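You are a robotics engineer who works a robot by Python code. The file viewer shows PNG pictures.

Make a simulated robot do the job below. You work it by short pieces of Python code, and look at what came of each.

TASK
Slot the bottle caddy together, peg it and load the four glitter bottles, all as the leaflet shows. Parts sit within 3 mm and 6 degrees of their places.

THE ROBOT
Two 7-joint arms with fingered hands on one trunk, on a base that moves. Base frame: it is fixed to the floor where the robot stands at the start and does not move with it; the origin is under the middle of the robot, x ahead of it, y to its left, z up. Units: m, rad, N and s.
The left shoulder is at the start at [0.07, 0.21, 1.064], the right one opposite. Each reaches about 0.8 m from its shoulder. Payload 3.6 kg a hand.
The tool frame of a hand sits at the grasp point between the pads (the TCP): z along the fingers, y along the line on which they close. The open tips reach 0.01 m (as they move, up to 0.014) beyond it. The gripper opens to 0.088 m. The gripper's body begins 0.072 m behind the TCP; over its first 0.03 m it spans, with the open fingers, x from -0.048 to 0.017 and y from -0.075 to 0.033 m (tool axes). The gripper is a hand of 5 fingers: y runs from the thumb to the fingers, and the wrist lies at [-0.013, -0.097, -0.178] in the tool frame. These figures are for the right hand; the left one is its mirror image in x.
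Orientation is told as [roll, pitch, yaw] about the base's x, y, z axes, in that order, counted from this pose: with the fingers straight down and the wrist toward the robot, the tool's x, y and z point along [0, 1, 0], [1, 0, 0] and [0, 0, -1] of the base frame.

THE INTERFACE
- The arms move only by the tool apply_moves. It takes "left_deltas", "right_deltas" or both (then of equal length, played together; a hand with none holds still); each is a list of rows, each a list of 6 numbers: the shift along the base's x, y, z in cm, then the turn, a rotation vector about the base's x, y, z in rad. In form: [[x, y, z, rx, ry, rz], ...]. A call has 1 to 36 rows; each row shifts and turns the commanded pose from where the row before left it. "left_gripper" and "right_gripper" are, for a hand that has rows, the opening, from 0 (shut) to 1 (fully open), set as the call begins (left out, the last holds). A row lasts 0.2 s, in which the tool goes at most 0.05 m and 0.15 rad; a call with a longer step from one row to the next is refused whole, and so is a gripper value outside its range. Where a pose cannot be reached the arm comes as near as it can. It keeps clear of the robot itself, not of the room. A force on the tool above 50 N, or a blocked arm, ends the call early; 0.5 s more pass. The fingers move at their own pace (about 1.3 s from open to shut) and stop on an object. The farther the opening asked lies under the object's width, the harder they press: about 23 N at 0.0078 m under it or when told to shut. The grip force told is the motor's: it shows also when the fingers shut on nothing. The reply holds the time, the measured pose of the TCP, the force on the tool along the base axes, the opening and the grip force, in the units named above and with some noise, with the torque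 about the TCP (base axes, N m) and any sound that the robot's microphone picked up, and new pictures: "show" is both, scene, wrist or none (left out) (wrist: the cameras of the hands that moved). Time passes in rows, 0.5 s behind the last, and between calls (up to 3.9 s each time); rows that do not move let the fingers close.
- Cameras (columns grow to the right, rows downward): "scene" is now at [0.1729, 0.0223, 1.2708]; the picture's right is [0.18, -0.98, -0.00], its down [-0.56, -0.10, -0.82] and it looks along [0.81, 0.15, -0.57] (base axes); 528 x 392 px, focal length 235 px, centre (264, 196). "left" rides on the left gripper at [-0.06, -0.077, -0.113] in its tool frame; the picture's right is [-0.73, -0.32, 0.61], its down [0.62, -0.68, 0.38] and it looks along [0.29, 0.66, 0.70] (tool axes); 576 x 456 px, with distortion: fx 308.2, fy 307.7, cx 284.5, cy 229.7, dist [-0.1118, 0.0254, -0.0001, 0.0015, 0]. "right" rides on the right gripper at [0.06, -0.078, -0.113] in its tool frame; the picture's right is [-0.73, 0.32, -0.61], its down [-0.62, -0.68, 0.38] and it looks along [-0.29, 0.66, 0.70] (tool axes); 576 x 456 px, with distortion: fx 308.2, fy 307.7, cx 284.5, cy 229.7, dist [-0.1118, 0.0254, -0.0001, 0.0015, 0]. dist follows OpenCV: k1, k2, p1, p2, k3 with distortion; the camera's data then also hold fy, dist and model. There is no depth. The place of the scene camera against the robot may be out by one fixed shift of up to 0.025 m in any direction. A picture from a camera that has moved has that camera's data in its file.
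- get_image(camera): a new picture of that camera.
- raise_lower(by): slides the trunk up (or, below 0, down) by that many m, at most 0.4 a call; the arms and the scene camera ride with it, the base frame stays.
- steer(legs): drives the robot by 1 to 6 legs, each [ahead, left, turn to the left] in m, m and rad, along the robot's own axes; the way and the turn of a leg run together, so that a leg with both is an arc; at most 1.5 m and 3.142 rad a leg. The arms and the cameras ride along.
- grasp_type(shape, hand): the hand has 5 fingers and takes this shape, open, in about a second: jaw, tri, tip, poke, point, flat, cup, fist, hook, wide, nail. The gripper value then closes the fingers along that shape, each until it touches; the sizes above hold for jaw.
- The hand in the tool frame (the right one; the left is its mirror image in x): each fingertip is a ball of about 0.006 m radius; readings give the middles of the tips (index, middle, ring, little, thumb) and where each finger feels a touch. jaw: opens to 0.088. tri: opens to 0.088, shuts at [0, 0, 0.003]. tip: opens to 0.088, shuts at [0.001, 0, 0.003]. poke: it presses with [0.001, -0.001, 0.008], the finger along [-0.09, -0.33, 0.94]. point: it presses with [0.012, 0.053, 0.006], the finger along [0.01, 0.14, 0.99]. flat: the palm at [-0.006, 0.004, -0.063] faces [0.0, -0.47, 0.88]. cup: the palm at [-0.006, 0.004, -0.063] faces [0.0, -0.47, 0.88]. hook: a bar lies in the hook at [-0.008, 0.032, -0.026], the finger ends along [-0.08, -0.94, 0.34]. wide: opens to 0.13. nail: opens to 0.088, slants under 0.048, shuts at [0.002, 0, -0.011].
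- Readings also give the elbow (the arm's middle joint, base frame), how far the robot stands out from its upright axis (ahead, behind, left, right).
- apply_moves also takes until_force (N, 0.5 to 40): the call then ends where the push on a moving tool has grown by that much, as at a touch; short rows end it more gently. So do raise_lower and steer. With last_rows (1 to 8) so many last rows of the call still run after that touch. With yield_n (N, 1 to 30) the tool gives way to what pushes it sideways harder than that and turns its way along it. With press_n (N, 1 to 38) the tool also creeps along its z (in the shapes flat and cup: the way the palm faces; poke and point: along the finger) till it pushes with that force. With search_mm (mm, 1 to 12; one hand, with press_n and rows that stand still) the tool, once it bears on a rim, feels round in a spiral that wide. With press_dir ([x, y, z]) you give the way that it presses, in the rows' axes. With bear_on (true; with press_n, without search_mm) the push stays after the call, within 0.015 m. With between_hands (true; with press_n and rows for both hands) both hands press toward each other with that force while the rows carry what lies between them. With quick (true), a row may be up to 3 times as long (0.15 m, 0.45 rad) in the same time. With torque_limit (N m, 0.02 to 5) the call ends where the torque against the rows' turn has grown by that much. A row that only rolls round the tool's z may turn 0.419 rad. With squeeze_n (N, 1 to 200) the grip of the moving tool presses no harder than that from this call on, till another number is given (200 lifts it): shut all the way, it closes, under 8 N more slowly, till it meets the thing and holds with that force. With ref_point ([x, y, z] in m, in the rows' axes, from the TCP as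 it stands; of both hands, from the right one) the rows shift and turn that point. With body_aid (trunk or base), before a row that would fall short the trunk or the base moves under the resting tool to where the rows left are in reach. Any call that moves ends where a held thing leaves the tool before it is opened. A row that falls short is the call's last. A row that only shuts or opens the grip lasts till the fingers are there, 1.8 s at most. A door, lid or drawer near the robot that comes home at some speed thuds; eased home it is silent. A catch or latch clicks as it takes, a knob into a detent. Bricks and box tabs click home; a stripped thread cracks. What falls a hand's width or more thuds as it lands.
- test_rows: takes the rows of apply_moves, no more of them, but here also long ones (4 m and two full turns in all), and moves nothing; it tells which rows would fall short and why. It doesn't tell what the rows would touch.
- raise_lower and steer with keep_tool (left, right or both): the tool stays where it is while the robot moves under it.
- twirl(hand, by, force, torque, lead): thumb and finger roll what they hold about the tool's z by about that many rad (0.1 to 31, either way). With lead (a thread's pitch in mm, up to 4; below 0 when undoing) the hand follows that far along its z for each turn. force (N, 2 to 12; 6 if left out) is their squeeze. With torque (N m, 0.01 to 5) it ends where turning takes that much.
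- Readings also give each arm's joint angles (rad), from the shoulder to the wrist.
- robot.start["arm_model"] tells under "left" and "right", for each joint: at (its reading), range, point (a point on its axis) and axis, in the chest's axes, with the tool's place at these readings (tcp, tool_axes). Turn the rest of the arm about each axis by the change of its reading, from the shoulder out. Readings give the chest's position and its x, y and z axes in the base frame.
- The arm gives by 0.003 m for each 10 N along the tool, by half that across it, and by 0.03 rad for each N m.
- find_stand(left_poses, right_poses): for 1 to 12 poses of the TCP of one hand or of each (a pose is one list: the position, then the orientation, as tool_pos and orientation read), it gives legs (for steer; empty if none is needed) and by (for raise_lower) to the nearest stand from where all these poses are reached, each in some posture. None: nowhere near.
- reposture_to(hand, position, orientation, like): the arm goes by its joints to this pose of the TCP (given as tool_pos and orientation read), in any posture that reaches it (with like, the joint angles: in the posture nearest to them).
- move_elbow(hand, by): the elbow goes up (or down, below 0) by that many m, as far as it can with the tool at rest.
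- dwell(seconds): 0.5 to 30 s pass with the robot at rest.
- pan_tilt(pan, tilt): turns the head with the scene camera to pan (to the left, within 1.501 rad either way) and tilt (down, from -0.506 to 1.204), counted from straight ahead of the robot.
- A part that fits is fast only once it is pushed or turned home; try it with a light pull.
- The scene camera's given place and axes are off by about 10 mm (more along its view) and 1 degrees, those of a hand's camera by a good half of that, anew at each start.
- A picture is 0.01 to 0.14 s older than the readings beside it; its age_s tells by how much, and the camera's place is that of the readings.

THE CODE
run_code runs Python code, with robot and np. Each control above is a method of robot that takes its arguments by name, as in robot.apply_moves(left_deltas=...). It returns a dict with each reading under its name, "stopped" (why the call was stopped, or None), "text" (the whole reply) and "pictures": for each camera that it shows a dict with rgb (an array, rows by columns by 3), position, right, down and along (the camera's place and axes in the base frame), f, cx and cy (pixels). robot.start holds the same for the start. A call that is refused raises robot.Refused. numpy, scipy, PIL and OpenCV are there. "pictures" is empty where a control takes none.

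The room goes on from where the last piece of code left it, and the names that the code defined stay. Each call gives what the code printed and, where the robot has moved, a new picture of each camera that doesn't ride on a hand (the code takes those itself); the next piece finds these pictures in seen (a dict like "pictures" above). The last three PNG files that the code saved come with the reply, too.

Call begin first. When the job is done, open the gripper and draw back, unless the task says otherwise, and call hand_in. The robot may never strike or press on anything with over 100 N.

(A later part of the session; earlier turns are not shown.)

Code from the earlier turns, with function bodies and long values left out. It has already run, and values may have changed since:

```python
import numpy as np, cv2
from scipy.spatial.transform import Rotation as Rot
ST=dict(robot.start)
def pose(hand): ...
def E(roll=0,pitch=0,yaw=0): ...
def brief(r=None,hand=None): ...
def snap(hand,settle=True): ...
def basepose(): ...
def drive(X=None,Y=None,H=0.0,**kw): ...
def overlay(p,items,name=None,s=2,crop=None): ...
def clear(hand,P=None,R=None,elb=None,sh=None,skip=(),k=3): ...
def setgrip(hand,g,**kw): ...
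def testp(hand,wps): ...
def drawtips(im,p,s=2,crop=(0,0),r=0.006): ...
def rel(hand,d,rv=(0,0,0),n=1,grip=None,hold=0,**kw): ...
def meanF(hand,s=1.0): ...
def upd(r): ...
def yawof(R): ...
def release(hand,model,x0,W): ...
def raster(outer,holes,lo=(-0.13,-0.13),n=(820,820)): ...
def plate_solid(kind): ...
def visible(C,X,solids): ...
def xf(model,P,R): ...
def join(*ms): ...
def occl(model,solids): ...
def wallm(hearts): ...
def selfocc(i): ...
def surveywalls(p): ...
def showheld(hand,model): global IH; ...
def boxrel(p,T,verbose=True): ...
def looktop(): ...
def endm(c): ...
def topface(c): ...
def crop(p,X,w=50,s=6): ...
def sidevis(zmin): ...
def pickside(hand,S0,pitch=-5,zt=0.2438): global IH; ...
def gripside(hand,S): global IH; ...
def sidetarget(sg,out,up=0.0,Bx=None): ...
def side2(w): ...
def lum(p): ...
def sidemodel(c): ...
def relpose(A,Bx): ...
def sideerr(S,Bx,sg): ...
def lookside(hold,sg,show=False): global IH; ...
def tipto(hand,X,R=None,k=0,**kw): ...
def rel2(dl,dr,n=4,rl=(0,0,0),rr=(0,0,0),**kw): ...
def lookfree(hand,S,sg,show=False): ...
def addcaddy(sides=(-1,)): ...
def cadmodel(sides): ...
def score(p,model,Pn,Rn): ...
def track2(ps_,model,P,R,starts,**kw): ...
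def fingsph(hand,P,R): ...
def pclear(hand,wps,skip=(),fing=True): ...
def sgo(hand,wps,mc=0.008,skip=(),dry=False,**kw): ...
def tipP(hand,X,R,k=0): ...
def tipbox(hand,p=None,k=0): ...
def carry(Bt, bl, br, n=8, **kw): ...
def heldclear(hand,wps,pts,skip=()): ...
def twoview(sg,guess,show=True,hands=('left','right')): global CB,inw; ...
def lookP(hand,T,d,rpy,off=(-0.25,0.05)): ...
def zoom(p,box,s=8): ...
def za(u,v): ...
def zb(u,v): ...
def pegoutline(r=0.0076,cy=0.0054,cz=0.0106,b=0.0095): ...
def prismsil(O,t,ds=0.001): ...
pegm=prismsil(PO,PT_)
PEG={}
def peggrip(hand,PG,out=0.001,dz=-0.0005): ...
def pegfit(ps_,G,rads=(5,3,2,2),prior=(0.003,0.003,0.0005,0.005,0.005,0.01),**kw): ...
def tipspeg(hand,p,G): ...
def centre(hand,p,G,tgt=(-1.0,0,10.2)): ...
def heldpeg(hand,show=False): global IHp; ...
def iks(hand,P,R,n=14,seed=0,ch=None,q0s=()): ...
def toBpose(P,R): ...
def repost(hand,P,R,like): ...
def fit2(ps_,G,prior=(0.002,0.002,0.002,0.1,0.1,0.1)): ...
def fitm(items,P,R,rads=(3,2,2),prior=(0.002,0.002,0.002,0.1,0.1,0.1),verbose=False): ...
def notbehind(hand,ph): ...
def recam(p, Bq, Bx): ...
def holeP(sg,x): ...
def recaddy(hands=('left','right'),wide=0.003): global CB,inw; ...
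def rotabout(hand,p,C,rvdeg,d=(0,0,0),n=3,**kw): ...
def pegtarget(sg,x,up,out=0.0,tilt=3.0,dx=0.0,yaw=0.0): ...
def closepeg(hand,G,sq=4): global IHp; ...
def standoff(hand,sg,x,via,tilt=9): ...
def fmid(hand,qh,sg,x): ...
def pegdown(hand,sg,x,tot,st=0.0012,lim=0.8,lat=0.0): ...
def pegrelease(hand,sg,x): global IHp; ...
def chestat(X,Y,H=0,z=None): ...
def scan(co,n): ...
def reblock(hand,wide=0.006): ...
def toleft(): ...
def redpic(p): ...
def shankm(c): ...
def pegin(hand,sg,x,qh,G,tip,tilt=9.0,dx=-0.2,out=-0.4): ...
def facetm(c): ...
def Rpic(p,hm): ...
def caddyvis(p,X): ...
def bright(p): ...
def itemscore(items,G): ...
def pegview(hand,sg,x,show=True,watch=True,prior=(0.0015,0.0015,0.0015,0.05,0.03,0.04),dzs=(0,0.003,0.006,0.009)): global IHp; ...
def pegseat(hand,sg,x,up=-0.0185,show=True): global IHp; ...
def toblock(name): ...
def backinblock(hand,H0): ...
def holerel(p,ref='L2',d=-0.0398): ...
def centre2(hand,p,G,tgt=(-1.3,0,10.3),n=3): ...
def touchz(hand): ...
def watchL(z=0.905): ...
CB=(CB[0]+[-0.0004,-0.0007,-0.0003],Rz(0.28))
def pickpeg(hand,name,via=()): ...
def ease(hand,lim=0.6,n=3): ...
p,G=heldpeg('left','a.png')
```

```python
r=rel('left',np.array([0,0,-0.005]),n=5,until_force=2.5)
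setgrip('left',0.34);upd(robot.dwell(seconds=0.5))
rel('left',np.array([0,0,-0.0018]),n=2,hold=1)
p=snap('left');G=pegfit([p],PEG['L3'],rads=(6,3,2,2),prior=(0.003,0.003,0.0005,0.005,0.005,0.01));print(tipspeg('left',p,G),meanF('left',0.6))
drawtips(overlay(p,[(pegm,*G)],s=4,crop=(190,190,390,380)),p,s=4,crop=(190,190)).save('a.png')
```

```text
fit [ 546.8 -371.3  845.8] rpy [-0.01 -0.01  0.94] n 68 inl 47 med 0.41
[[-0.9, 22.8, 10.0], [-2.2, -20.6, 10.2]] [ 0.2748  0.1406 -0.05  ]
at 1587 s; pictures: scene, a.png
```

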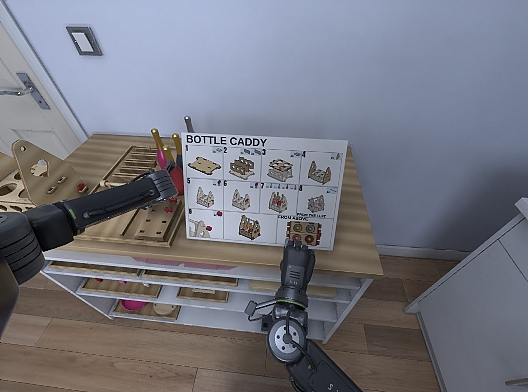

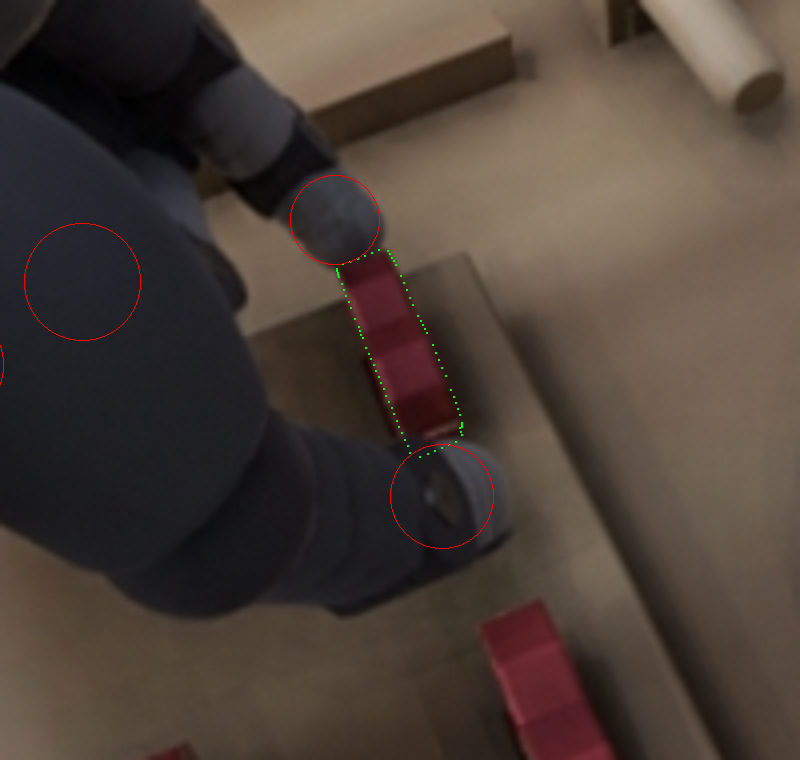

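```python
print(pose('left')[0]);rel('left',np.array([0.0002,0,-0.0007]),n=2,hold=1);print(pose('left')[0])
p,G=closepeg('left',G);print(touchz('left'));ease('left',0.8)
r=rel('left',np.array([0,0,0.006]),n=6,until_force=2.5)
p,G=heldpeg('left','a.png');print(touchz('left'))
```

```text
[ 0.5437 -0.3692  0.8587]
[ 0.5441 -0.3703  0.8567]
fit [ 544.8 -371.3  845.3] rpy [-0.    3.09  1.01] n 57 inl 46 med 0.23
gap 0.0208 [[-0.3, 15.7, 9.2], [-2.0, -15.9, 10.0]] [[-0.0012, 0.0123, 0.0011], None, None, None, [-0.0006, -0.014, 0.0]]
([-2.2, -1.8], 31.7)
   F [-0.51 -0.18 -0.08]
fit [ 546.9 -370.6  851.2] rpy [-0.11 -1.03  0.38] n 56 inl 54 med 0.12
   tips [[-0.9, 15.7, 9.2], [-2.1, -16.0, 10.1]] gap 0.0208 gf 4.1 F [ 0.4  0.2 -0.2] [1, 0, 0, 0, 1]
([-1.6, -1.3], 31.7)
at 1593 s; pictures: scene, b.png, a.png
```

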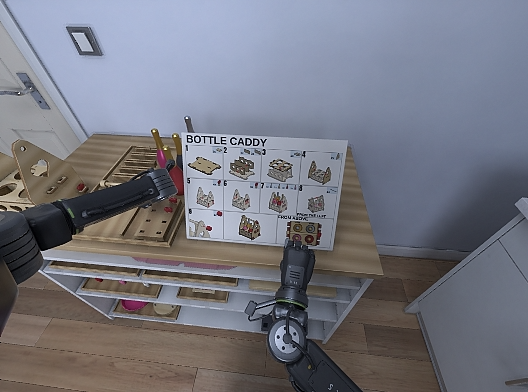

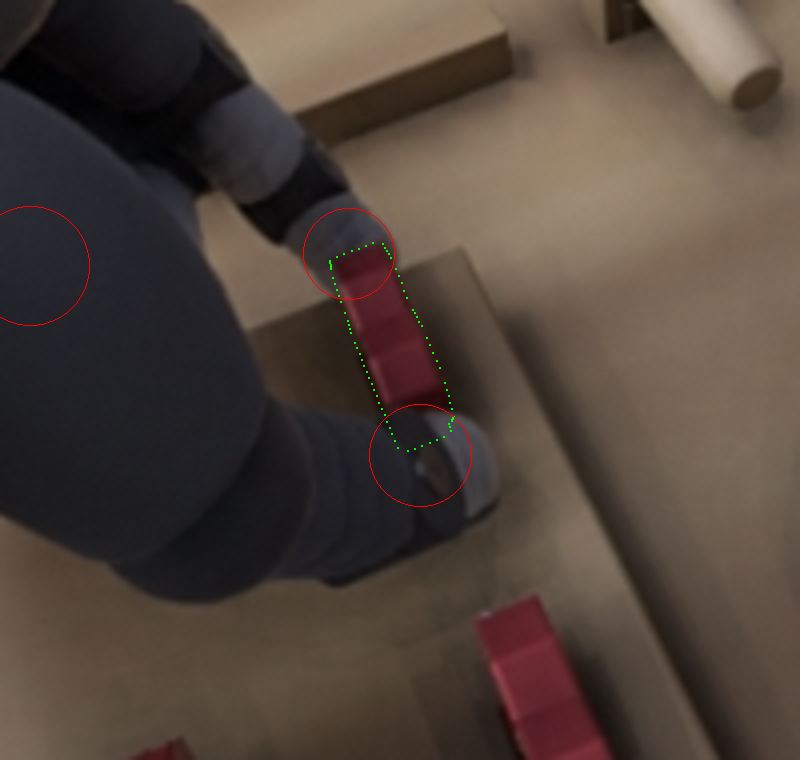

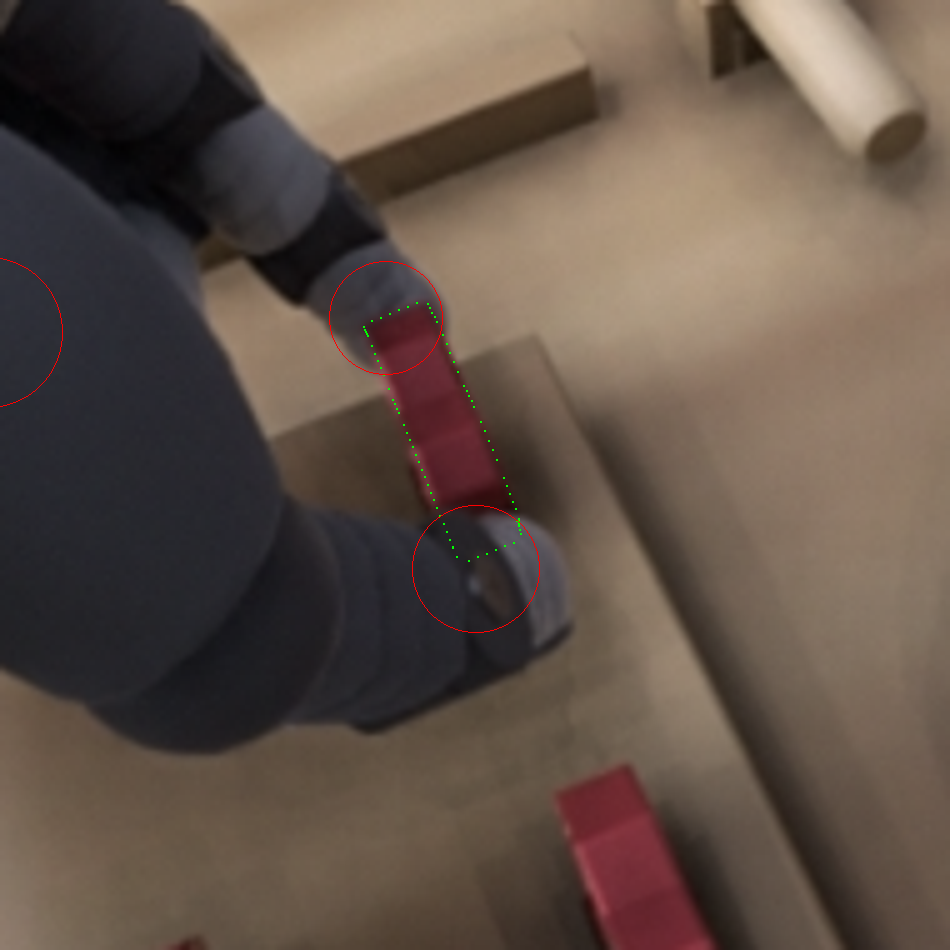

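```python
r=rel('left',np.array([0,0,0.022]),n=8,until_force=3)
p,G=heldpeg('left');print(touchz('left'))
if not r['stopped']:
    PEG.pop('L3');toleft();p,G=heldpeg('left','b.png');print(touchz('left'))
    watchL(z=0.98);_=recaddy(hands=('right',),wide=0.005);print(CB[0],yawof(CB[1]))
```

```text
fit [ 547.5 -371.1  873.4] rpy [-0.12 -0.47 -0.64] n 36 inl 36 med 0.07
   tips [[-0.9, 15.7, 9.2], [-1.6, -16.0, 10.0]] gap 0.0208 gf 4.4 F [ 0.   0.  -0.3] [1, 0, 0, 0, 1]
([-0.9, -0.9], 31.7)
left clear [(0.0193, 'pegs', 'f0'), (0.0199, 'leaflet', 'cam'), (0.0396, 'red', 'f4')] 
[1.143, 1.429, -1.501, 2.075, 1.356, -0.396, 0.892] hh 0.1749206436183018 [(0.094, 'leaflet', 'palm'), (0.109, 'leafstand', 'palm'), (0.125, 'pegs', 'palm')]
base [-0.0947  0.0735  0.0188] None
left p [0.3704 0.324  0.9794] rpy [-38.3  -0.2   1. ] F [ 0.8  1.3 -0.1] T [-0.02 -0.01 -0.02] gap 0.0147 gf 3.8
right p [0.3678 0.0614 0.919 ] rpy [ -0.4 -60.1  -5.8] F [0.6 0.1 0. ] T [ 0.01  0.02 -0.01] gap 0.0806 gf 0.0
[(0.236, 'caddy', 'palm'), (0.237, 'cs1_1', 'palm'), (0.241, 'cs1_0', 'palm')] [(0.084, 'caddy', 'palm'), (0.091, 'cs1_0', 'palm'), (0.1, 'cs1_1', 'palm')]
fit [370.6 316.6 971.3] rpy [ -2.32  -9.49 -89.35] n 46 inl 35 med 0.21
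   tips [[-0.6, 11.8, 6.2], [-2.2, -15.8, 4.1]] gap 0.0147 gf 4.1 F [-0.  -0.1  0.2] [1, 0, 0, 0, 1]
([0.6, -0.5], 27.7)
right clear [(0.0647, 'cs1_0', 'f4'), (0.0652, 'cs1_1', 'f4'), (0.0691, 'caddy', 'f4')] 
track2 [516.5  16.9 841.8] rpy [-0.04  0.08  0.06] [[589.0, 1479.0]]
[0.5165 0.0169 0.8418] 0.0639245638555779
at 1608 s; pictures: scene, b.png
```

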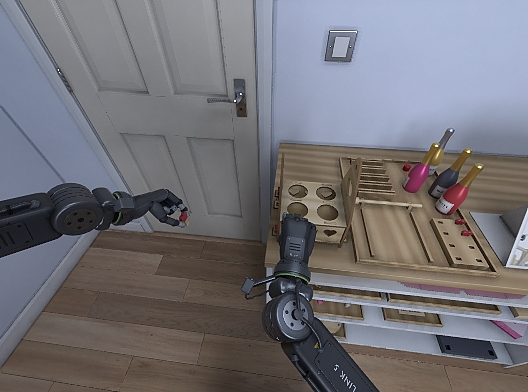

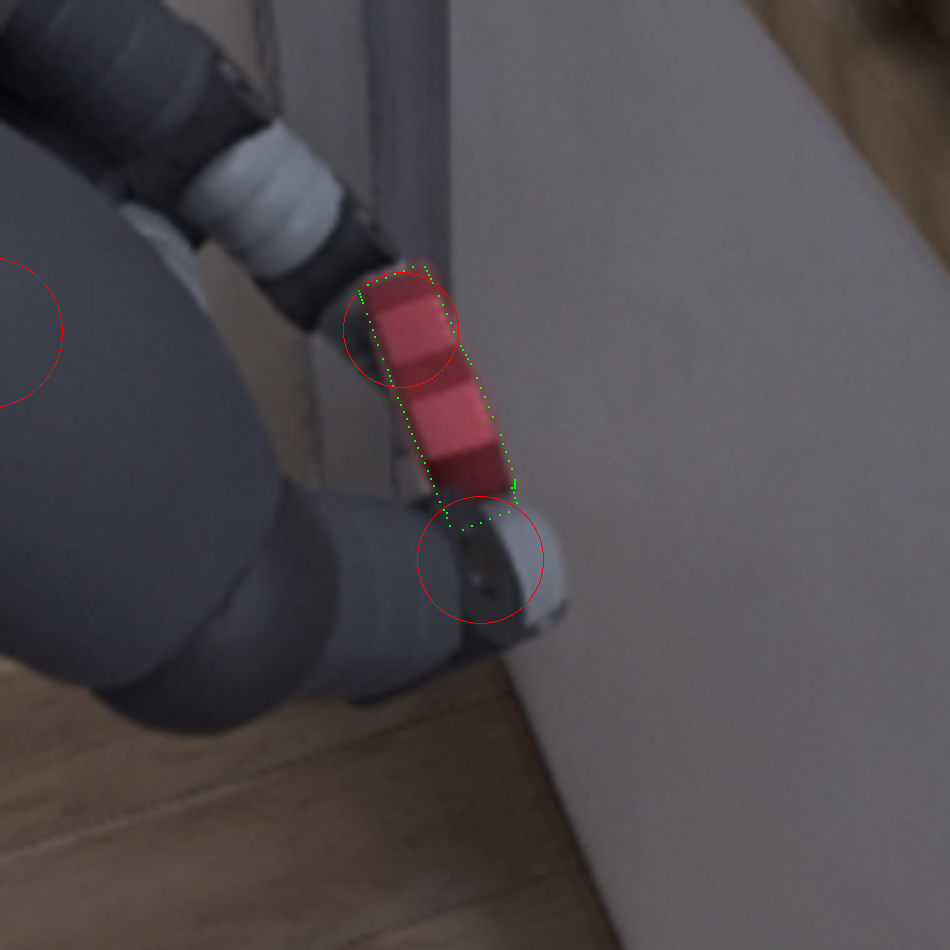

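```python
p,G=heldpeg('left')
qh,G,tip=standoff('left',1,-0.022,[(np.array([0.45,0.23,1.0]),E(-38,0,0))])
```

```text
fit [370.7 316.2 971.7] rpy [ -1.45  -9.31 -89.34] n 47 inl 35 med 0.25
   tips [[-0.6, 11.9, 5.9], [-2.2, -15.8, 4.2]] gap 0.0147 gf 4.4 F [-0.2 -0.1 -0.2] [1, 0, 0, 0, 1]
rpy [-37.9  -1.7   0.6] hh 0.053
left clear [(0.0149, 'cs1_1', 'f0'), (0.015, 'cs1_0', 'f0'), (0.0298, 'cs1_2', 'f0')] 
  caddy seen [ 0.2 -1.4 -0.4] [-0.4 -0.3  0. ] 0.39 -0.06
  tip[x,out,up] [ 0.4 15.3 15.7] roll 1.5 tilt 7.4 yaw -1.5 score [55, 64, 46, 56] fingers [[13.7, 18.7, 37.1], [-13.8, 19.3, 35.7]] midx -0.1 gap 0.0155 F [0.1 0.4 0.1]
[(0.033, 'cs1_1', 'palm'), (0.033, 'cs1_2', 'palm'), (0.043, 'cs1_0', 'palm')]
at 1613 s; pictures: scene, a.png
```

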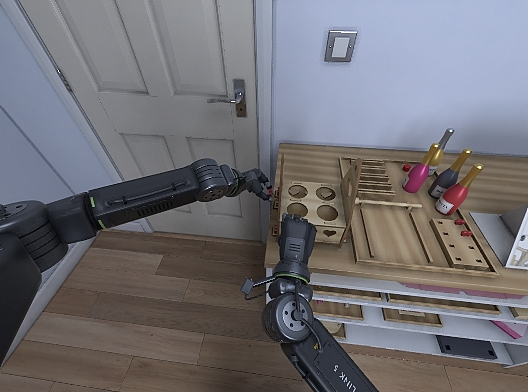

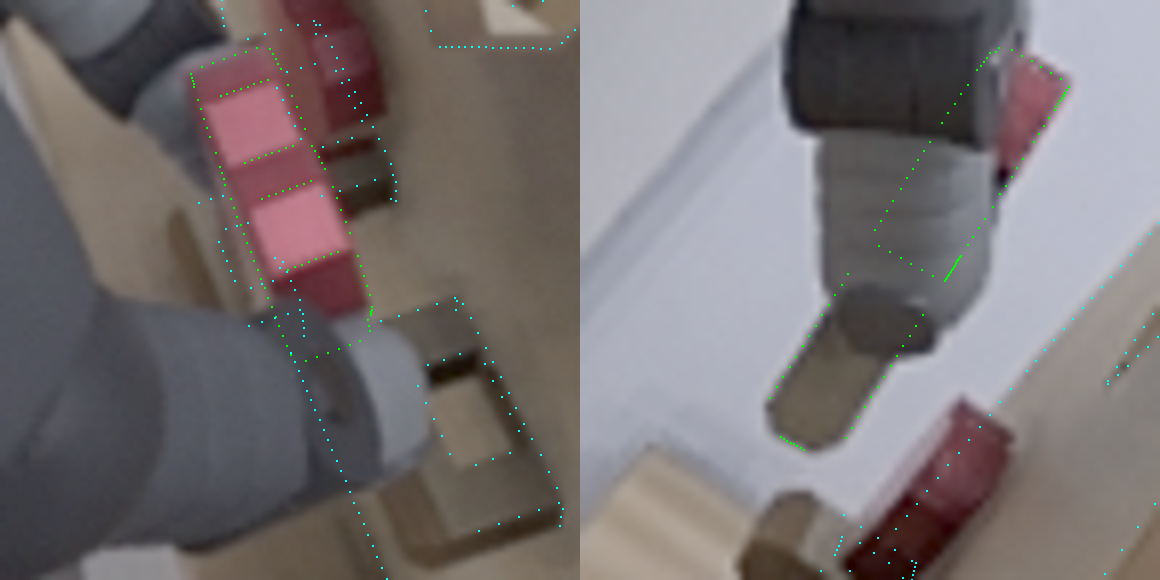

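```python
qh,G,tip=pegin('left',1,-0.022,qh,G,tip,tilt=10,dx=-0.1,out=-0.3)
```

```text
caddy seen [ 0.1 -0.8 -0.6] [-0.3 -0.2 -0.1] 0.46 -0.06
  tip[x,out,up] [0.1 2.2 4.7] roll 0.1 tilt 10.5 yaw -0.3 score [60, 56, 43, 55] fingers [[13.2, 7.3, 26.3], [-14.3, 7.3, 25.7]] midx -0.5 gap 0.0155 F [0.5 0.3 0.1]
  caddy seen [-0.7 -1.4  0.5] [-0.3 -0.1 -0. ] 0.44 -0.06
  tip[x,out,up] [0.4 0.8 2.9] roll 0.4 tilt 10.5 yaw -0.2 score [65, 63, 53, 58] fingers [[13.8, 5.7, 23.9], [-13.7, 5.6, 23.3]] midx 0.0 gap 0.0155 F [ 0.1  0.  -0.1]
  caddy seen [ 0.9 -0.9  0.3] [-0.3 -0.1 -0. ] 0.51 -0.06
  tip[x,out,up] [-0.8 -0.3  1.9] roll 0.2 tilt 10.5 yaw 0.3 score [69, 56, 55, 58] fingers [[12.7, 4.5, 22.7], [-14.8, 4.5, 22.1]] midx -1.0 gap 0.0155 F [0.2 0.1 0.7]
  caddy seen [ 0.1 -1.  -0.5] [-0.3 -0.1 -0. ] 0.42 -0.06
  tip[x,out,up] [ 1.  -0.4  1.4] roll -1.1 tilt 10.0 yaw -0.1 score [70, 68, 53, 57] fingers [[15.0, 5.3, 21.4], [-12.5, 5.4, 22.7]] midx 1.2 gap 0.0155 F [-0.5  0.   0.3]
[(0.02, 'cs1_1', 'palm'), (0.023, 'cs1_2', 'palm'), (0.024, 'cs1_0', 'palm')]
at 1619 s; pictures: scene, a.png
```

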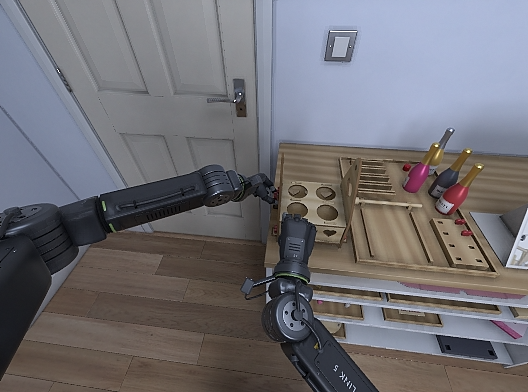

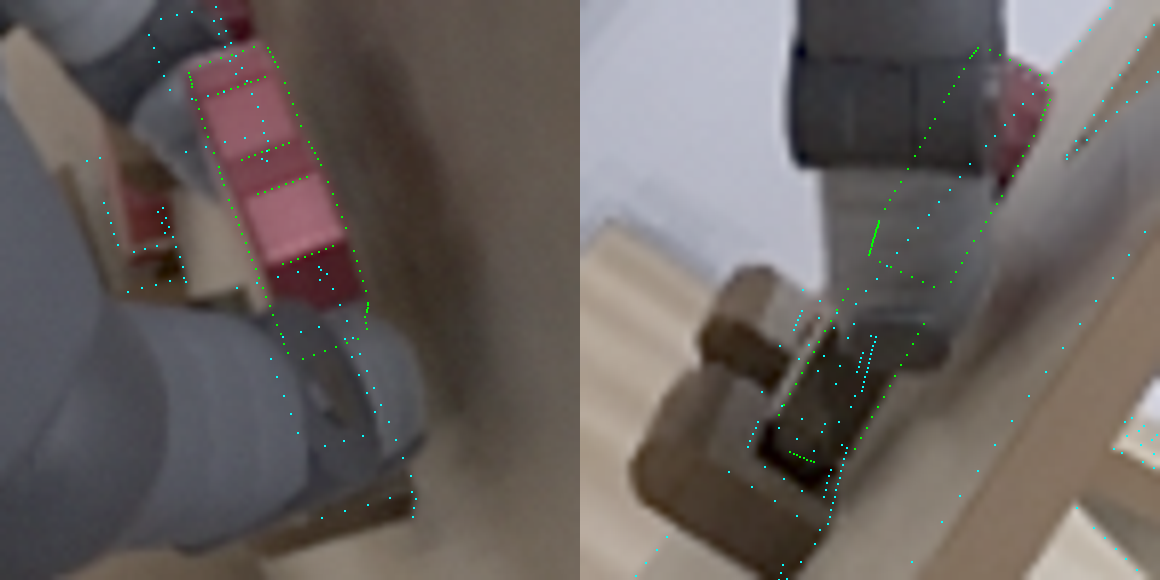

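```python
rel('left',np.array([-0.0004,0,0]),n=2,hold=1)
qh,G,tip=pegdown('left',1,-0.022,0.0052,lat=0.0005)
```

```text
down 1.0 [-0.1 -0.4 -0.3] 0.0137
   down 2.1 [-0.3  0.2  0. ] 0.0137
   down 3.1 [0.  0.1 0.2] 0.0137
   down 4.2 [-0.  -0.2 -0.1] 0.0137
   down 5.2 [ 0.3 -0.3  0.3] 0.0137
  caddy seen [ 0.3 -1.2  0.1] [-0.4 -0.1 -0. ] 0.46 -0.03
  tip[x,out,up] [-0.1 -1.  -3.3] roll -1.4 tilt 11.3 yaw 0.1 score [74, 70, 59, 59] fingers [[15.2, 4.5, 16.6], [-13.8, 5.0, 17.4]] midx 0.7 gap 0.0137 F [ 0.   0.4 -0.2]
at 1627 s; pictures: scene, a.png
```

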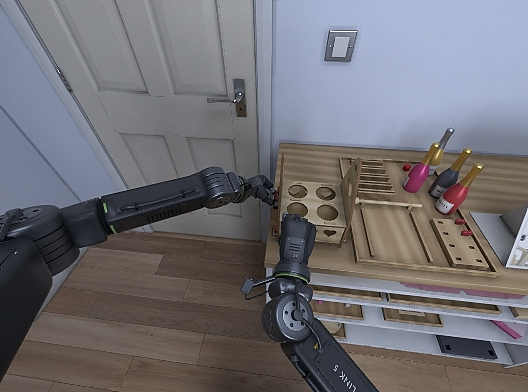

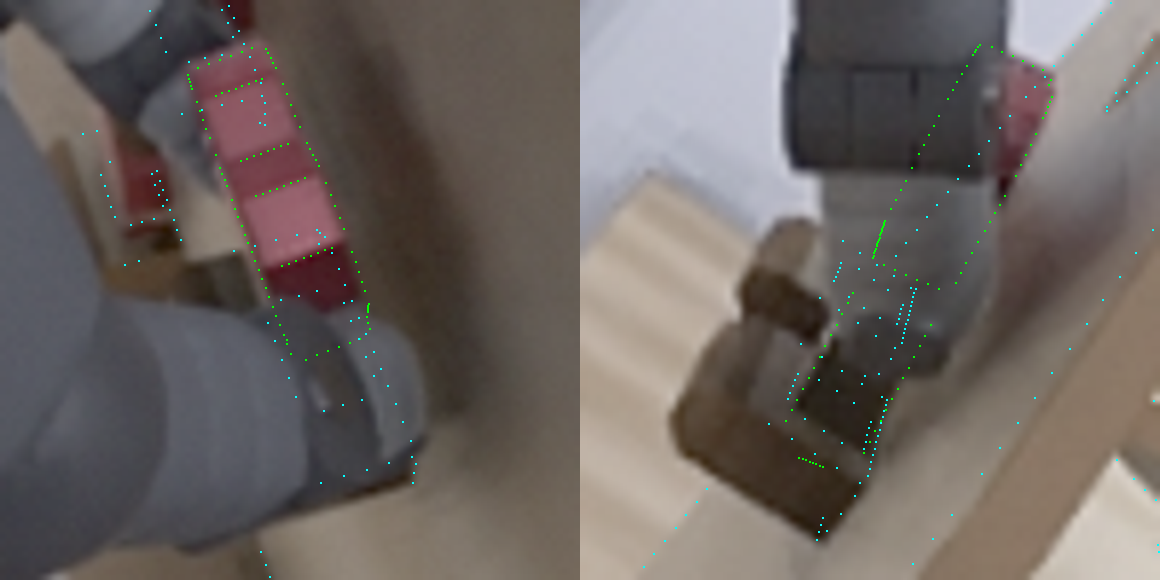

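```python
qh,G,tip=pegdown('left',1,-0.022,0.001,st=0.001,lat=0.0004)
if tip[2]<-3.2: qh,G,tip=pegrelease('left',1,-0.022)
```

```text
down 1.0 [ 0.3 -0.3  0.1] 0.0137
  caddy seen [-0.  -1.5 -0.7] [-0.3 -0.1 -0. ] 0.45 -0.04
  tip[x,out,up] [-0.2 -0.2 -4. ] roll -1.8 tilt 11.9 yaw 1.1 score [57, 54, 44, 50] fingers [[15.2, 5.1, 15.8], [-13.8, 5.6, 16.7]] midx 0.7 gap 0.0137 F [-0.2 -0.2  0.4]
  caddy seen [ 0.1 -2.1  0.6] [-0.4 -0.  -0. ] 0.41 0.03
  tip[x,out,up] [ -0.1   0.1 -18.4] roll -0.1 tilt -0.8 yaw 0.8 score [89, 52, 55, 22] fingers [[22.0, 18.7, 23.9], [-22.5, 18.2, 24.6]] midx -0.2 gap 0.0276 F [ 0.2 -0.1 -0.1]
at 1639 s; pictures: scene, b.png, a.png
```

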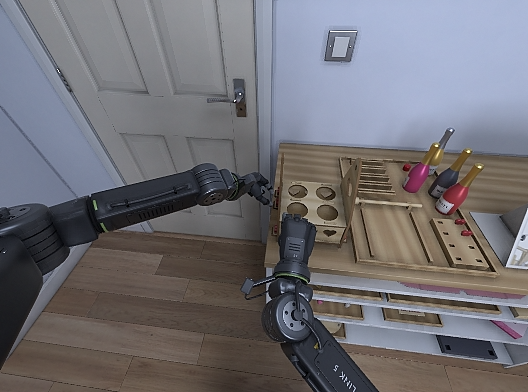

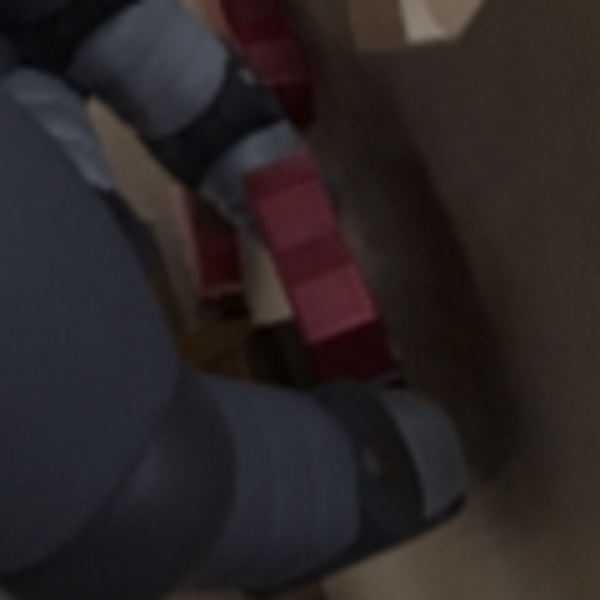

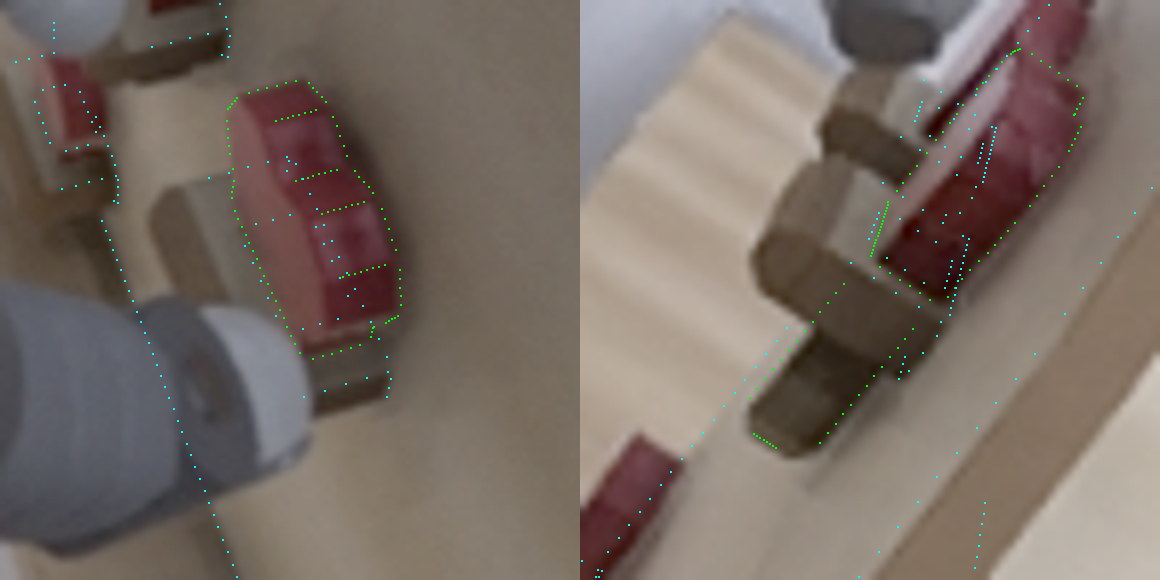

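```python
PL,RL=pose('left');b=basepose()
sgo('left',[(PL+[-0.005,0.05,0.015],RL),(np.array([0.44,0.25,0.97]),E(-35,0,0))],mc=0.003)
brief()
```

```text
left clear [(0.0198, 'caddy', 'f0'), (0.0212, 'cs1_0', 'f4'), (0.0221, 'cs1_1', 'f4')] 
left p [0.441  0.2505 0.9688] rpy [-35.2   0.2   0.3] F [ 0.3  0.2 -0.8] T [ 0.   -0.01 -0.01] gap 0.0276 gf 0.1
right p [0.3863 0.0718 0.9922] rpy [ -0.1 -60.   -4. ] F [ 0.3 -0.1 -0.8] T [-0.05 -0.01 -0.01] gap 0.0806 gf 0.1
at 1642 s; pictures: scene
```

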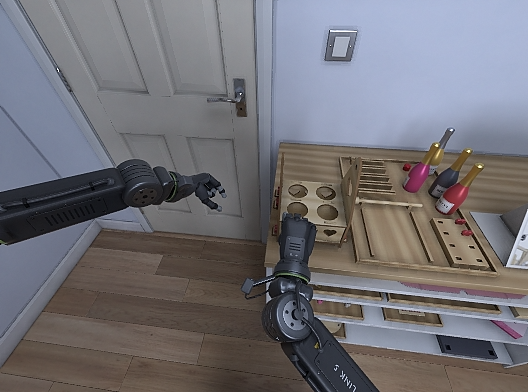

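```python
wr=[(np.array([0.37,-0.10,0.99]),E(0,-45,-10)),(np.array([0.385,-0.22,0.99]),E(30,0,-45))]
wl=[(np.array([0.38,0.26,0.98]),E(-15,-30,0)),(np.array([0.375,0.20,0.98]),E(0,-60,8))]
print(sgo('right',wr,dry=True),sgo('left',wl,dry=True));print(ST['right_joint angles'],ST['left_joint angles'])
```

```text
right clear [(0.0652, 'cs1_1', 'f4'), (0.0693, 'cs-1_1', 'f4'), (0.0783, 'cs1_0', 'f4')] right hand would fall short: row 7, 8 (row 7: the arm would meet the robot's body; short by 0.011 m and 0.087 rad; another posture of the arm reaches the last pose; with body_aid the robot looks for a place from which the rows are in reach)
left clear [(0.1031, 'caddy', 'f4'), (0.1031, 'cs1_1', 'f0'), (0.1071, 'cs1_0', 'f0')] 
False True
[0.016, 0.11, -0.843, 2.018, -1.368, -0.963, 1.201] [1.189, 1.091, -1.471, 1.892, 1.119, -0.557, 1.138]
at 1642 s; pictures: scene
```

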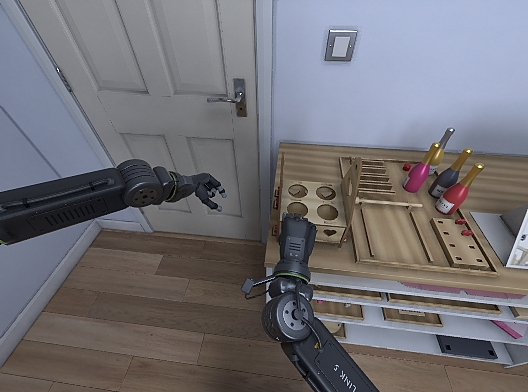

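```python
Pg,Rg=peggrip('right',PEG['R2']);print(Pg,Rot.from_matrix(Rg@E().T).as_euler('xyz',degrees=True))
ch=chestat(-0.085,-0.04);print('pick');o=iks('right',Pg,Rg,ch=ch)
print('via now');o2=iks('right',np.array([0.42,-0.22,0.99]),E(35,0,-20))
for w in ([(np.array([0.38,-0.15,0.99]),E(0,-55,-5)),(np.array([0.43,-0.22,1.0]),E(35,0,0))],
          [(np.array([0.38,-0.15,0.99]),E(15,-45,10)),(np.array([0.43,-0.22,1.0]),E(38,0,10)),(np.array([0.43,-0.25,1.0]),E(33,0,-50))],
          [(np.array([0.38,-0.17,0.99]),E(0,-55,0)),(np.array([0.43,-0.22,1.02]),E(38,-10,0)),(np.array([0.43,-0.26,1.0]),E(33,0,-50)),(np.array([0.46,-0.3,0.97]),E(28,0,-85))]):
    print(sgo('right',w,dry=True))
```

```text
[ 0.5053 -0.4209  0.8594] [ 28.112    0.0812 -89.3736]
pick
  margin 0.23 [ 0.48 -0.17  0.47  1.46  2.36  1.14 -1.82] elbow [ 0.14 -0.21  0.97]
  margin 0.22 [ 0.45 -0.11  0.39  1.46 -0.73 -1.19  1.37] elbow [ 0.14 -0.22  0.96]
  margin 0.22 [ 1.48  0.79 -2.16  1.46 -2.42  1.2  -0.28] elbow [ 0.21 -0.45  1.19]
  margin 0.08 [ 1.17  0.87 -1.67  1.46  0.53 -1.33  2.66] elbow [ 0.18 -0.46  1.14]
  margin 0.05 [ 1.6  -0.36  2.38  1.46 -0.1  -0.02 -0.92] elbow [ 0.28 -0.16  1.21]
via now
  margin 0.48 [ 0.55  1.4  -0.78  2.03  0.96 -0.64  1.37] elbow [ 0.04 -0.43  1.17]
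  margin 0.48 [ 0.63  1.41 -0.88  2.03 -2.19  0.62 -1.75] elbow [ 0.04 -0.43  1.18]
  margin 0.23 [-0.69  2.34 -0.09  2.03  2.49  0.34  0.47] elbow [ 0.14 -0.35  1.37]
  margin 0.03 [ 2.14 -0.04  2.54  2.03 -0.92 -1.08 -1.65] elbow [ 0.25 -0.13  1.37]
  margin 0.00 [ 2.16 -0.01  2.56  2.03  2.21  1.05  1.46] elbow [ 0.25 -0.14  1.38]
right clear [(0.0642, 'cs-1_1', 'f4'), (0.065, 'cs1_1', 'f4'), (0.0766, 'cs-1_0', 'f4')] 
True
right clear [(0.0652, 'cs1_1', 'f4'), (0.0663, 'cs-1_1', 'f4'), (0.0783, 'cs1_0', 'f4')] 
True
right clear [(0.0648, 'cs-1_1', 'f4'), (0.065, 'cs1_1', 'f4'), (0.077, 'cs-1_0', 'f4')] 
True
at 1642 s; pictures: scene
```

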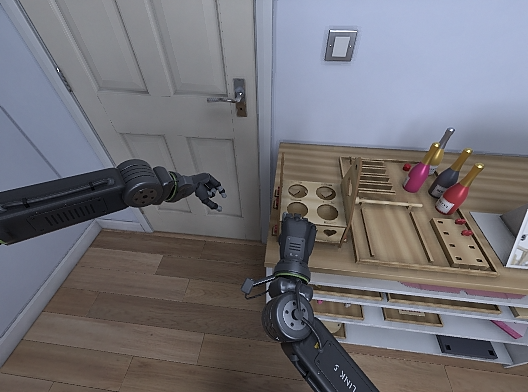

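```python
sgo('right',[(np.array([0.38,-0.17,0.99]),E(0,-55,0)),(np.array([0.43,-0.22,1.02]),E(38,-10,0)),(np.array([0.43,-0.24,1.0]),E(33,0,-50))],mc=0.02)
upd(robot.grasp_type(shape='tip',hand='right'));upd(robot.grasp_type(shape='fist',hand='left'))
sgo('left',wl,mc=0.02)
print(ST['right_joint angles'],ST['left_joint angles'])
drive(-0.085,-0.04);brief();print(clear('left'),clear('right'))
```

```text
right clear [(0.0648, 'cs-1_1', 'f4'), (0.065, 'cs1_1', 'f4'), (0.077, 'cs-1_0', 'f4')] 
left clear [(0.0982, 'cs1_1', 'f4'), (0.1035, 'cs1_0', 'f4'), (0.1111, 'cs1_2', 'f4')] 
[0.574, 1.271, -0.738, 2.168, 0.529, -1.208, 2.0] [0.387, 0.682, -1.239, 2.169, -1.114, -1.417, 1.541]
base [-0.0858 -0.0412 -0.0042] None
left p [0.3876 0.0767 0.9791] rpy [ -0.2 -60.3   7.1] F [-0.2 -0.5 -0.7] T [0.01 0.02 0.04] gap 0.0805 gf 0.0
right p [ 0.4341 -0.3626  1.0015] rpy [ 32.8   0.2 -51.1] F [ 0.3 -0.6  0. ] T [-0.01 -0.01 -0.02] gap 0.0825 gf 0.0
[(0.074, 'cs1_1', 'palm'), (0.077, 'cs1_0', 'palm'), (0.091, 'cs1_2', 'palm')] [(0.132, 'leaflet', 'palm'), (0.14, 'pegs', 'palm'), (0.163, 'rimF', 'palm')]
at 1658 s; pictures: scene
```

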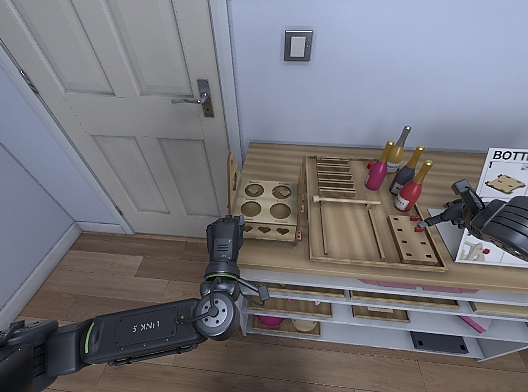

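```python
Pg,Rg=peggrip('right',PEG['R2'])
sgo('right',[(Pg+[-0.03,0.01,0.09],E(30,0,-70)),(Pg+[-0.015,0,0.06],Rg)],grip=0.34);print(ST['right_joint angles'],clear('right'))
reblock('right')
Pg,Rg=peggrip('right',PEG['R2']);t=testp('right',[(Pg,Rg),(Pg+[0,0,0.03],Rg)]);print(t,pclear('right',[(Pg,Rg)],skip=('pegs',)))
if t[1].startswith('every'): p,G=pickpeg('right','R2')
```

```text
right clear [(0.0216, 'leaflet', 'f0'), (0.0466, 'pegs', 'f4'), (0.0706, 'rimR', 'f0')] 
[1.417, 0.963, -1.861, 1.677, 0.644, -1.417, 2.71] [(0.053, 'leaflet', 'palm'), (0.06, 'pegs', 'palm'), (0.088, 'rimR', 'palm')]
track [ 489.1 -392.2  843.8] rpy [ 0.   -0.    0.02] score 84/157
  block shift [-0.9  2.8 -0.2]
(2, 'every row is in reach') [(0.0151, 'rimR', 'f0'), (0.0301, 'table', 'f0'), (0.0436, 'leaflet', 'f0')]
right clear [(0.0343, 'pegs', 'f0'), (0.0461, 'leaflet', 'f0'), (0.0602, 'rimR', 'f0')] 
gop err [-0.6 -0.2  0.6] [-0.1 -0.2 -0. ]
fit [ 507.1 -418.5  846.9] rpy [ 0.08 -0.06  0.42] n 43 inl 38 med 0.13
[[-0.1, -20.8, 35.1], [-2.6, 21.6, 35.0]] [(0.026, 'pegs', 'palm'), (0.046, 'leaflet', 'palm'), (0.058, 'rimR', 'palm')]
fit [ 507.  -418.3  846.9] rpy [0.09 0.08 0.25] n 70 inl 47 med 0.31
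[[0.3, -21.2, 12.3], [-2.3, 21.2, 12.1]] [-0.3  0.2 -0.3]
fit [ 506.7 -418.2  846.9] rpy [0.1  0.23 0.21] n 75 inl 47 med 0.41
[[0.2, -20.6, 10.0], [-2.4, 21.8, 9.9]]
at 1668 s; pictures: scene, c.png, a.png
```

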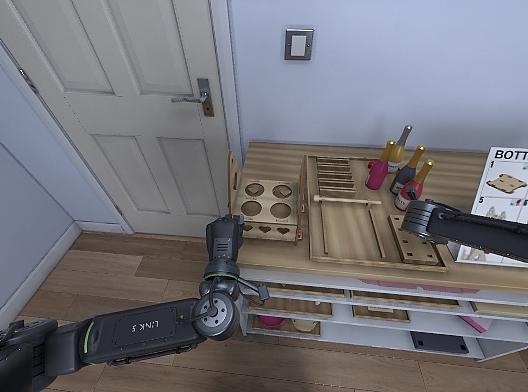

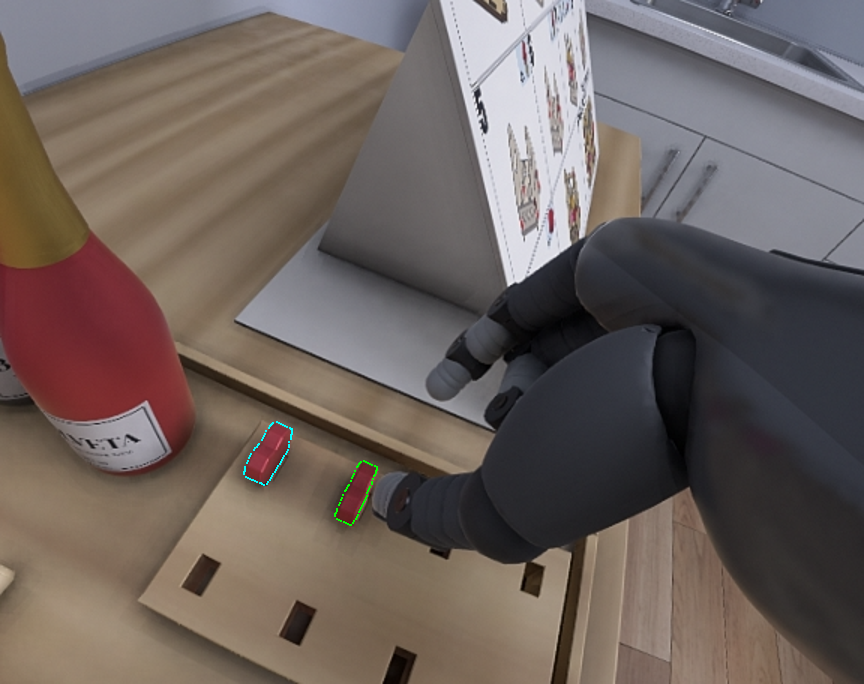

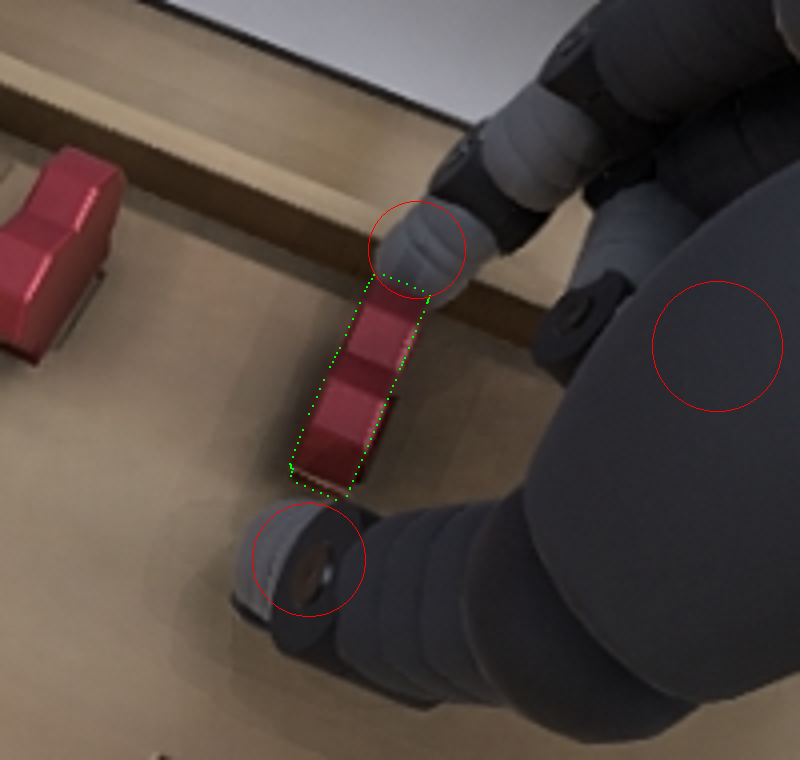

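```python
print(pose('right')[0]);rel('right',np.array([0,-0.0004,-0.0005]),n=2,hold=1);print(pose('right')[0])
p,G=closepeg('right',G);print(touchz('right'));ease('right',0.8)
r=rel('right',np.array([0,0,0.006]),n=6,until_force=2.5)
p,G=heldpeg('right','a.png');print(touchz('right'))
```

```text
[ 0.5036 -0.4187  0.8606]
[ 0.5031 -0.4167  0.8595]
fit [ 505.6 -418.2  843.9] rpy [ 0.03  2.92 -0.75] n 57 inl 55 med 0.17
gap 0.0204 [[-0.5, -15.4, 12.5], [-1.3, 18.5, 12.8]] [[-0.0003, 0.0134, 0.0019], None, None, None, [-0.0006, -0.0116, 0.0022]]
([-1.1, -0.5], 33.9)
   F [ 0.19  0.52 -0.18]
fit [ 503.8 -419.   849.7] rpy [-0.07  3.72  1.37] n 57 inl 49 med 0.23
   tips [[-0.0, -15.5, 12.6], [-2.0, 18.1, 11.9]] gap 0.0203 gf 3.7 F [ 0.2  0.9 -0.8] [1, 0, 0, 0, 1]
([-0.6, -0.1], 33.6)
at 1674 s; pictures: scene, b.png, a.png
```

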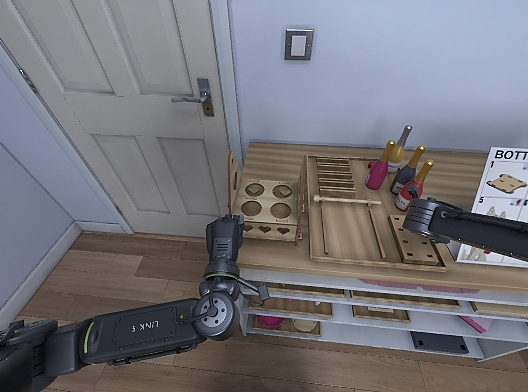

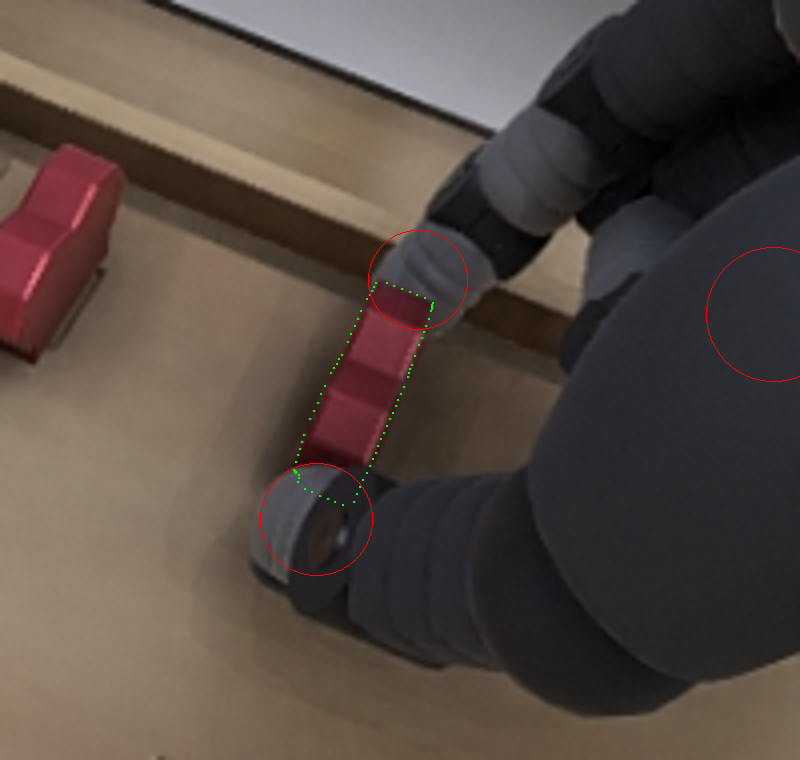

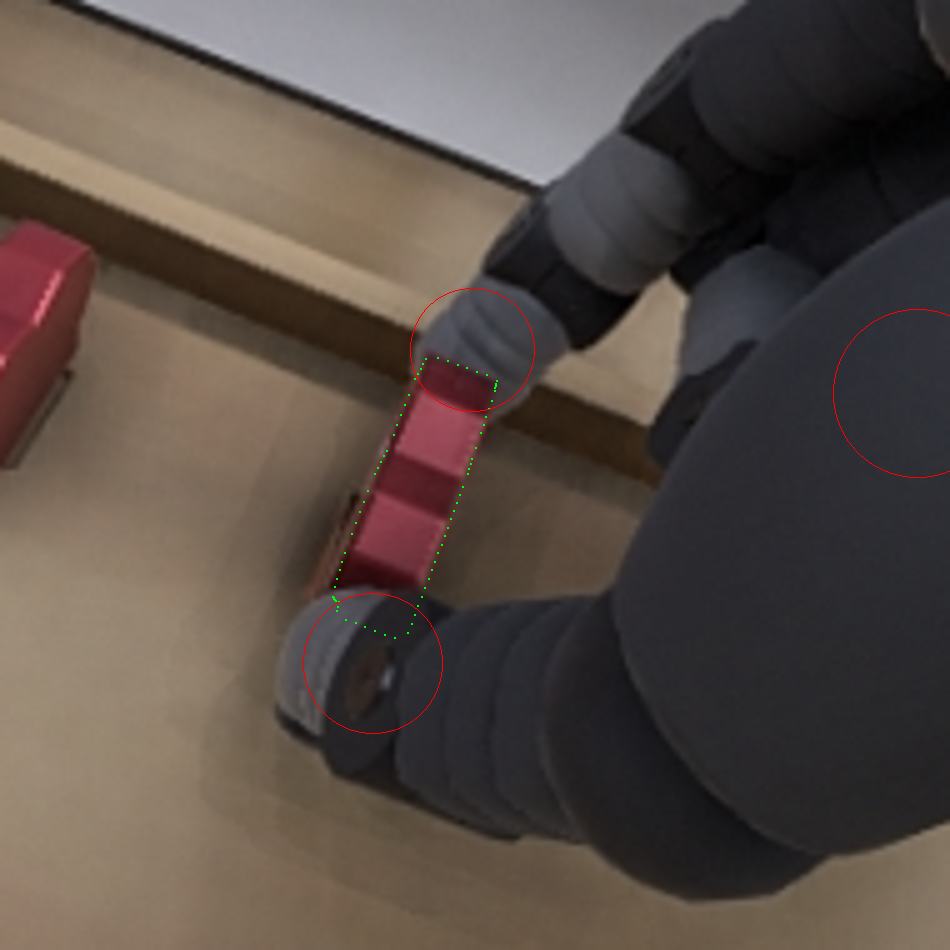

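```python
r=rel('right',np.array([0.001,0.0004,0.004]),n=4,until_force=2.5)
for i in range(3):
    upd(robot.dwell(seconds=3));p,G=heldpeg('right');print(touchz('right'))
```

```text
fit [ 505.6 -419.5  853.8] rpy [-0.17  3.91  1.31] n 58 inl 48 med 0.17
   tips [[-0.5, -15.5, 12.2], [-2.4, 18.9, 13.0]] gap 0.0214 gf 4.1 F [0.1 0.  0. ] [1, 0, 0, 0, 1]
([-1.4, 1.7], 34.4)
fit [ 505.7 -419.5  853.9] rpy [-0.35  3.73  1.01] n 58 inl 49 med 0.18
   tips [[-0.4, -15.5, 12.2], [-2.5, 18.9, 13.1]] gap 0.0211 gf 4.2 F [ 0.1 -0.1  0.2] [1, 0, 0, 0, 1]
([-1.0, 1.6], 34.4)
fit [ 506.1 -419.5  853.7] rpy [-0.59  3.31  0.27] n 57 inl 49 med 0.21
   tips [[-0.6, -15.6, 12.3], [-1.5, 18.5, 12.7]] gap 0.0202 gf 3.9 F [ 0.   0.7 -0. ] [1, 0, 0, 0, 1]
([-0.6, 1.2], 34.1)
at 1686 s; pictures: scene
```

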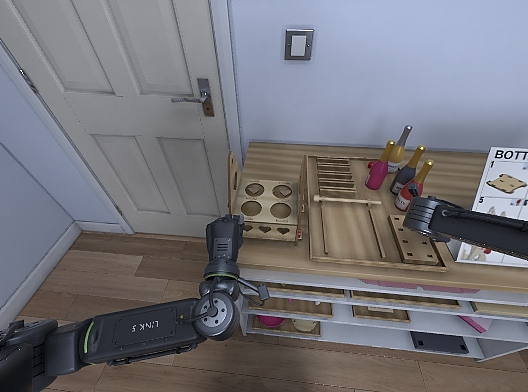

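```python
r=rel('right',np.array([0.0005,0,-0.009]),n=8,until_force=2.5)
setgrip('right',0.34);upd(robot.dwell(seconds=0.5))
rel('right',np.array([0,0,-0.002]),n=2,hold=1)
p=snap('right');G=pegfit([p],(np.array([0.5068,-0.4183,0.8469]),PEG['R2'][1]),rads=(6,3,2,2),prior=(0.003,0.003,0.0003,0.005,0.005,0.01));print(tipspeg('right',p,G),meanF('right',0.6),p['tP'])
drawtips(overlay(p,[(pegm,*G)],s=4,crop=(190,190,390,380)),p,s=4,crop=(190,190)).save('a.png')
```

```text
fit [ 507.9 -417.   846.9] rpy [0.09 0.03 0.38] n 78 inl 48 med 0.42
[[-1.1, -20.8, 7.9], [-2.4, 22.1, 7.8]] [-0.3091 -0.1519  0.02  ] [ 0.505  -0.4167  0.8581]
at 1692 s; pictures: scene, a.png
```

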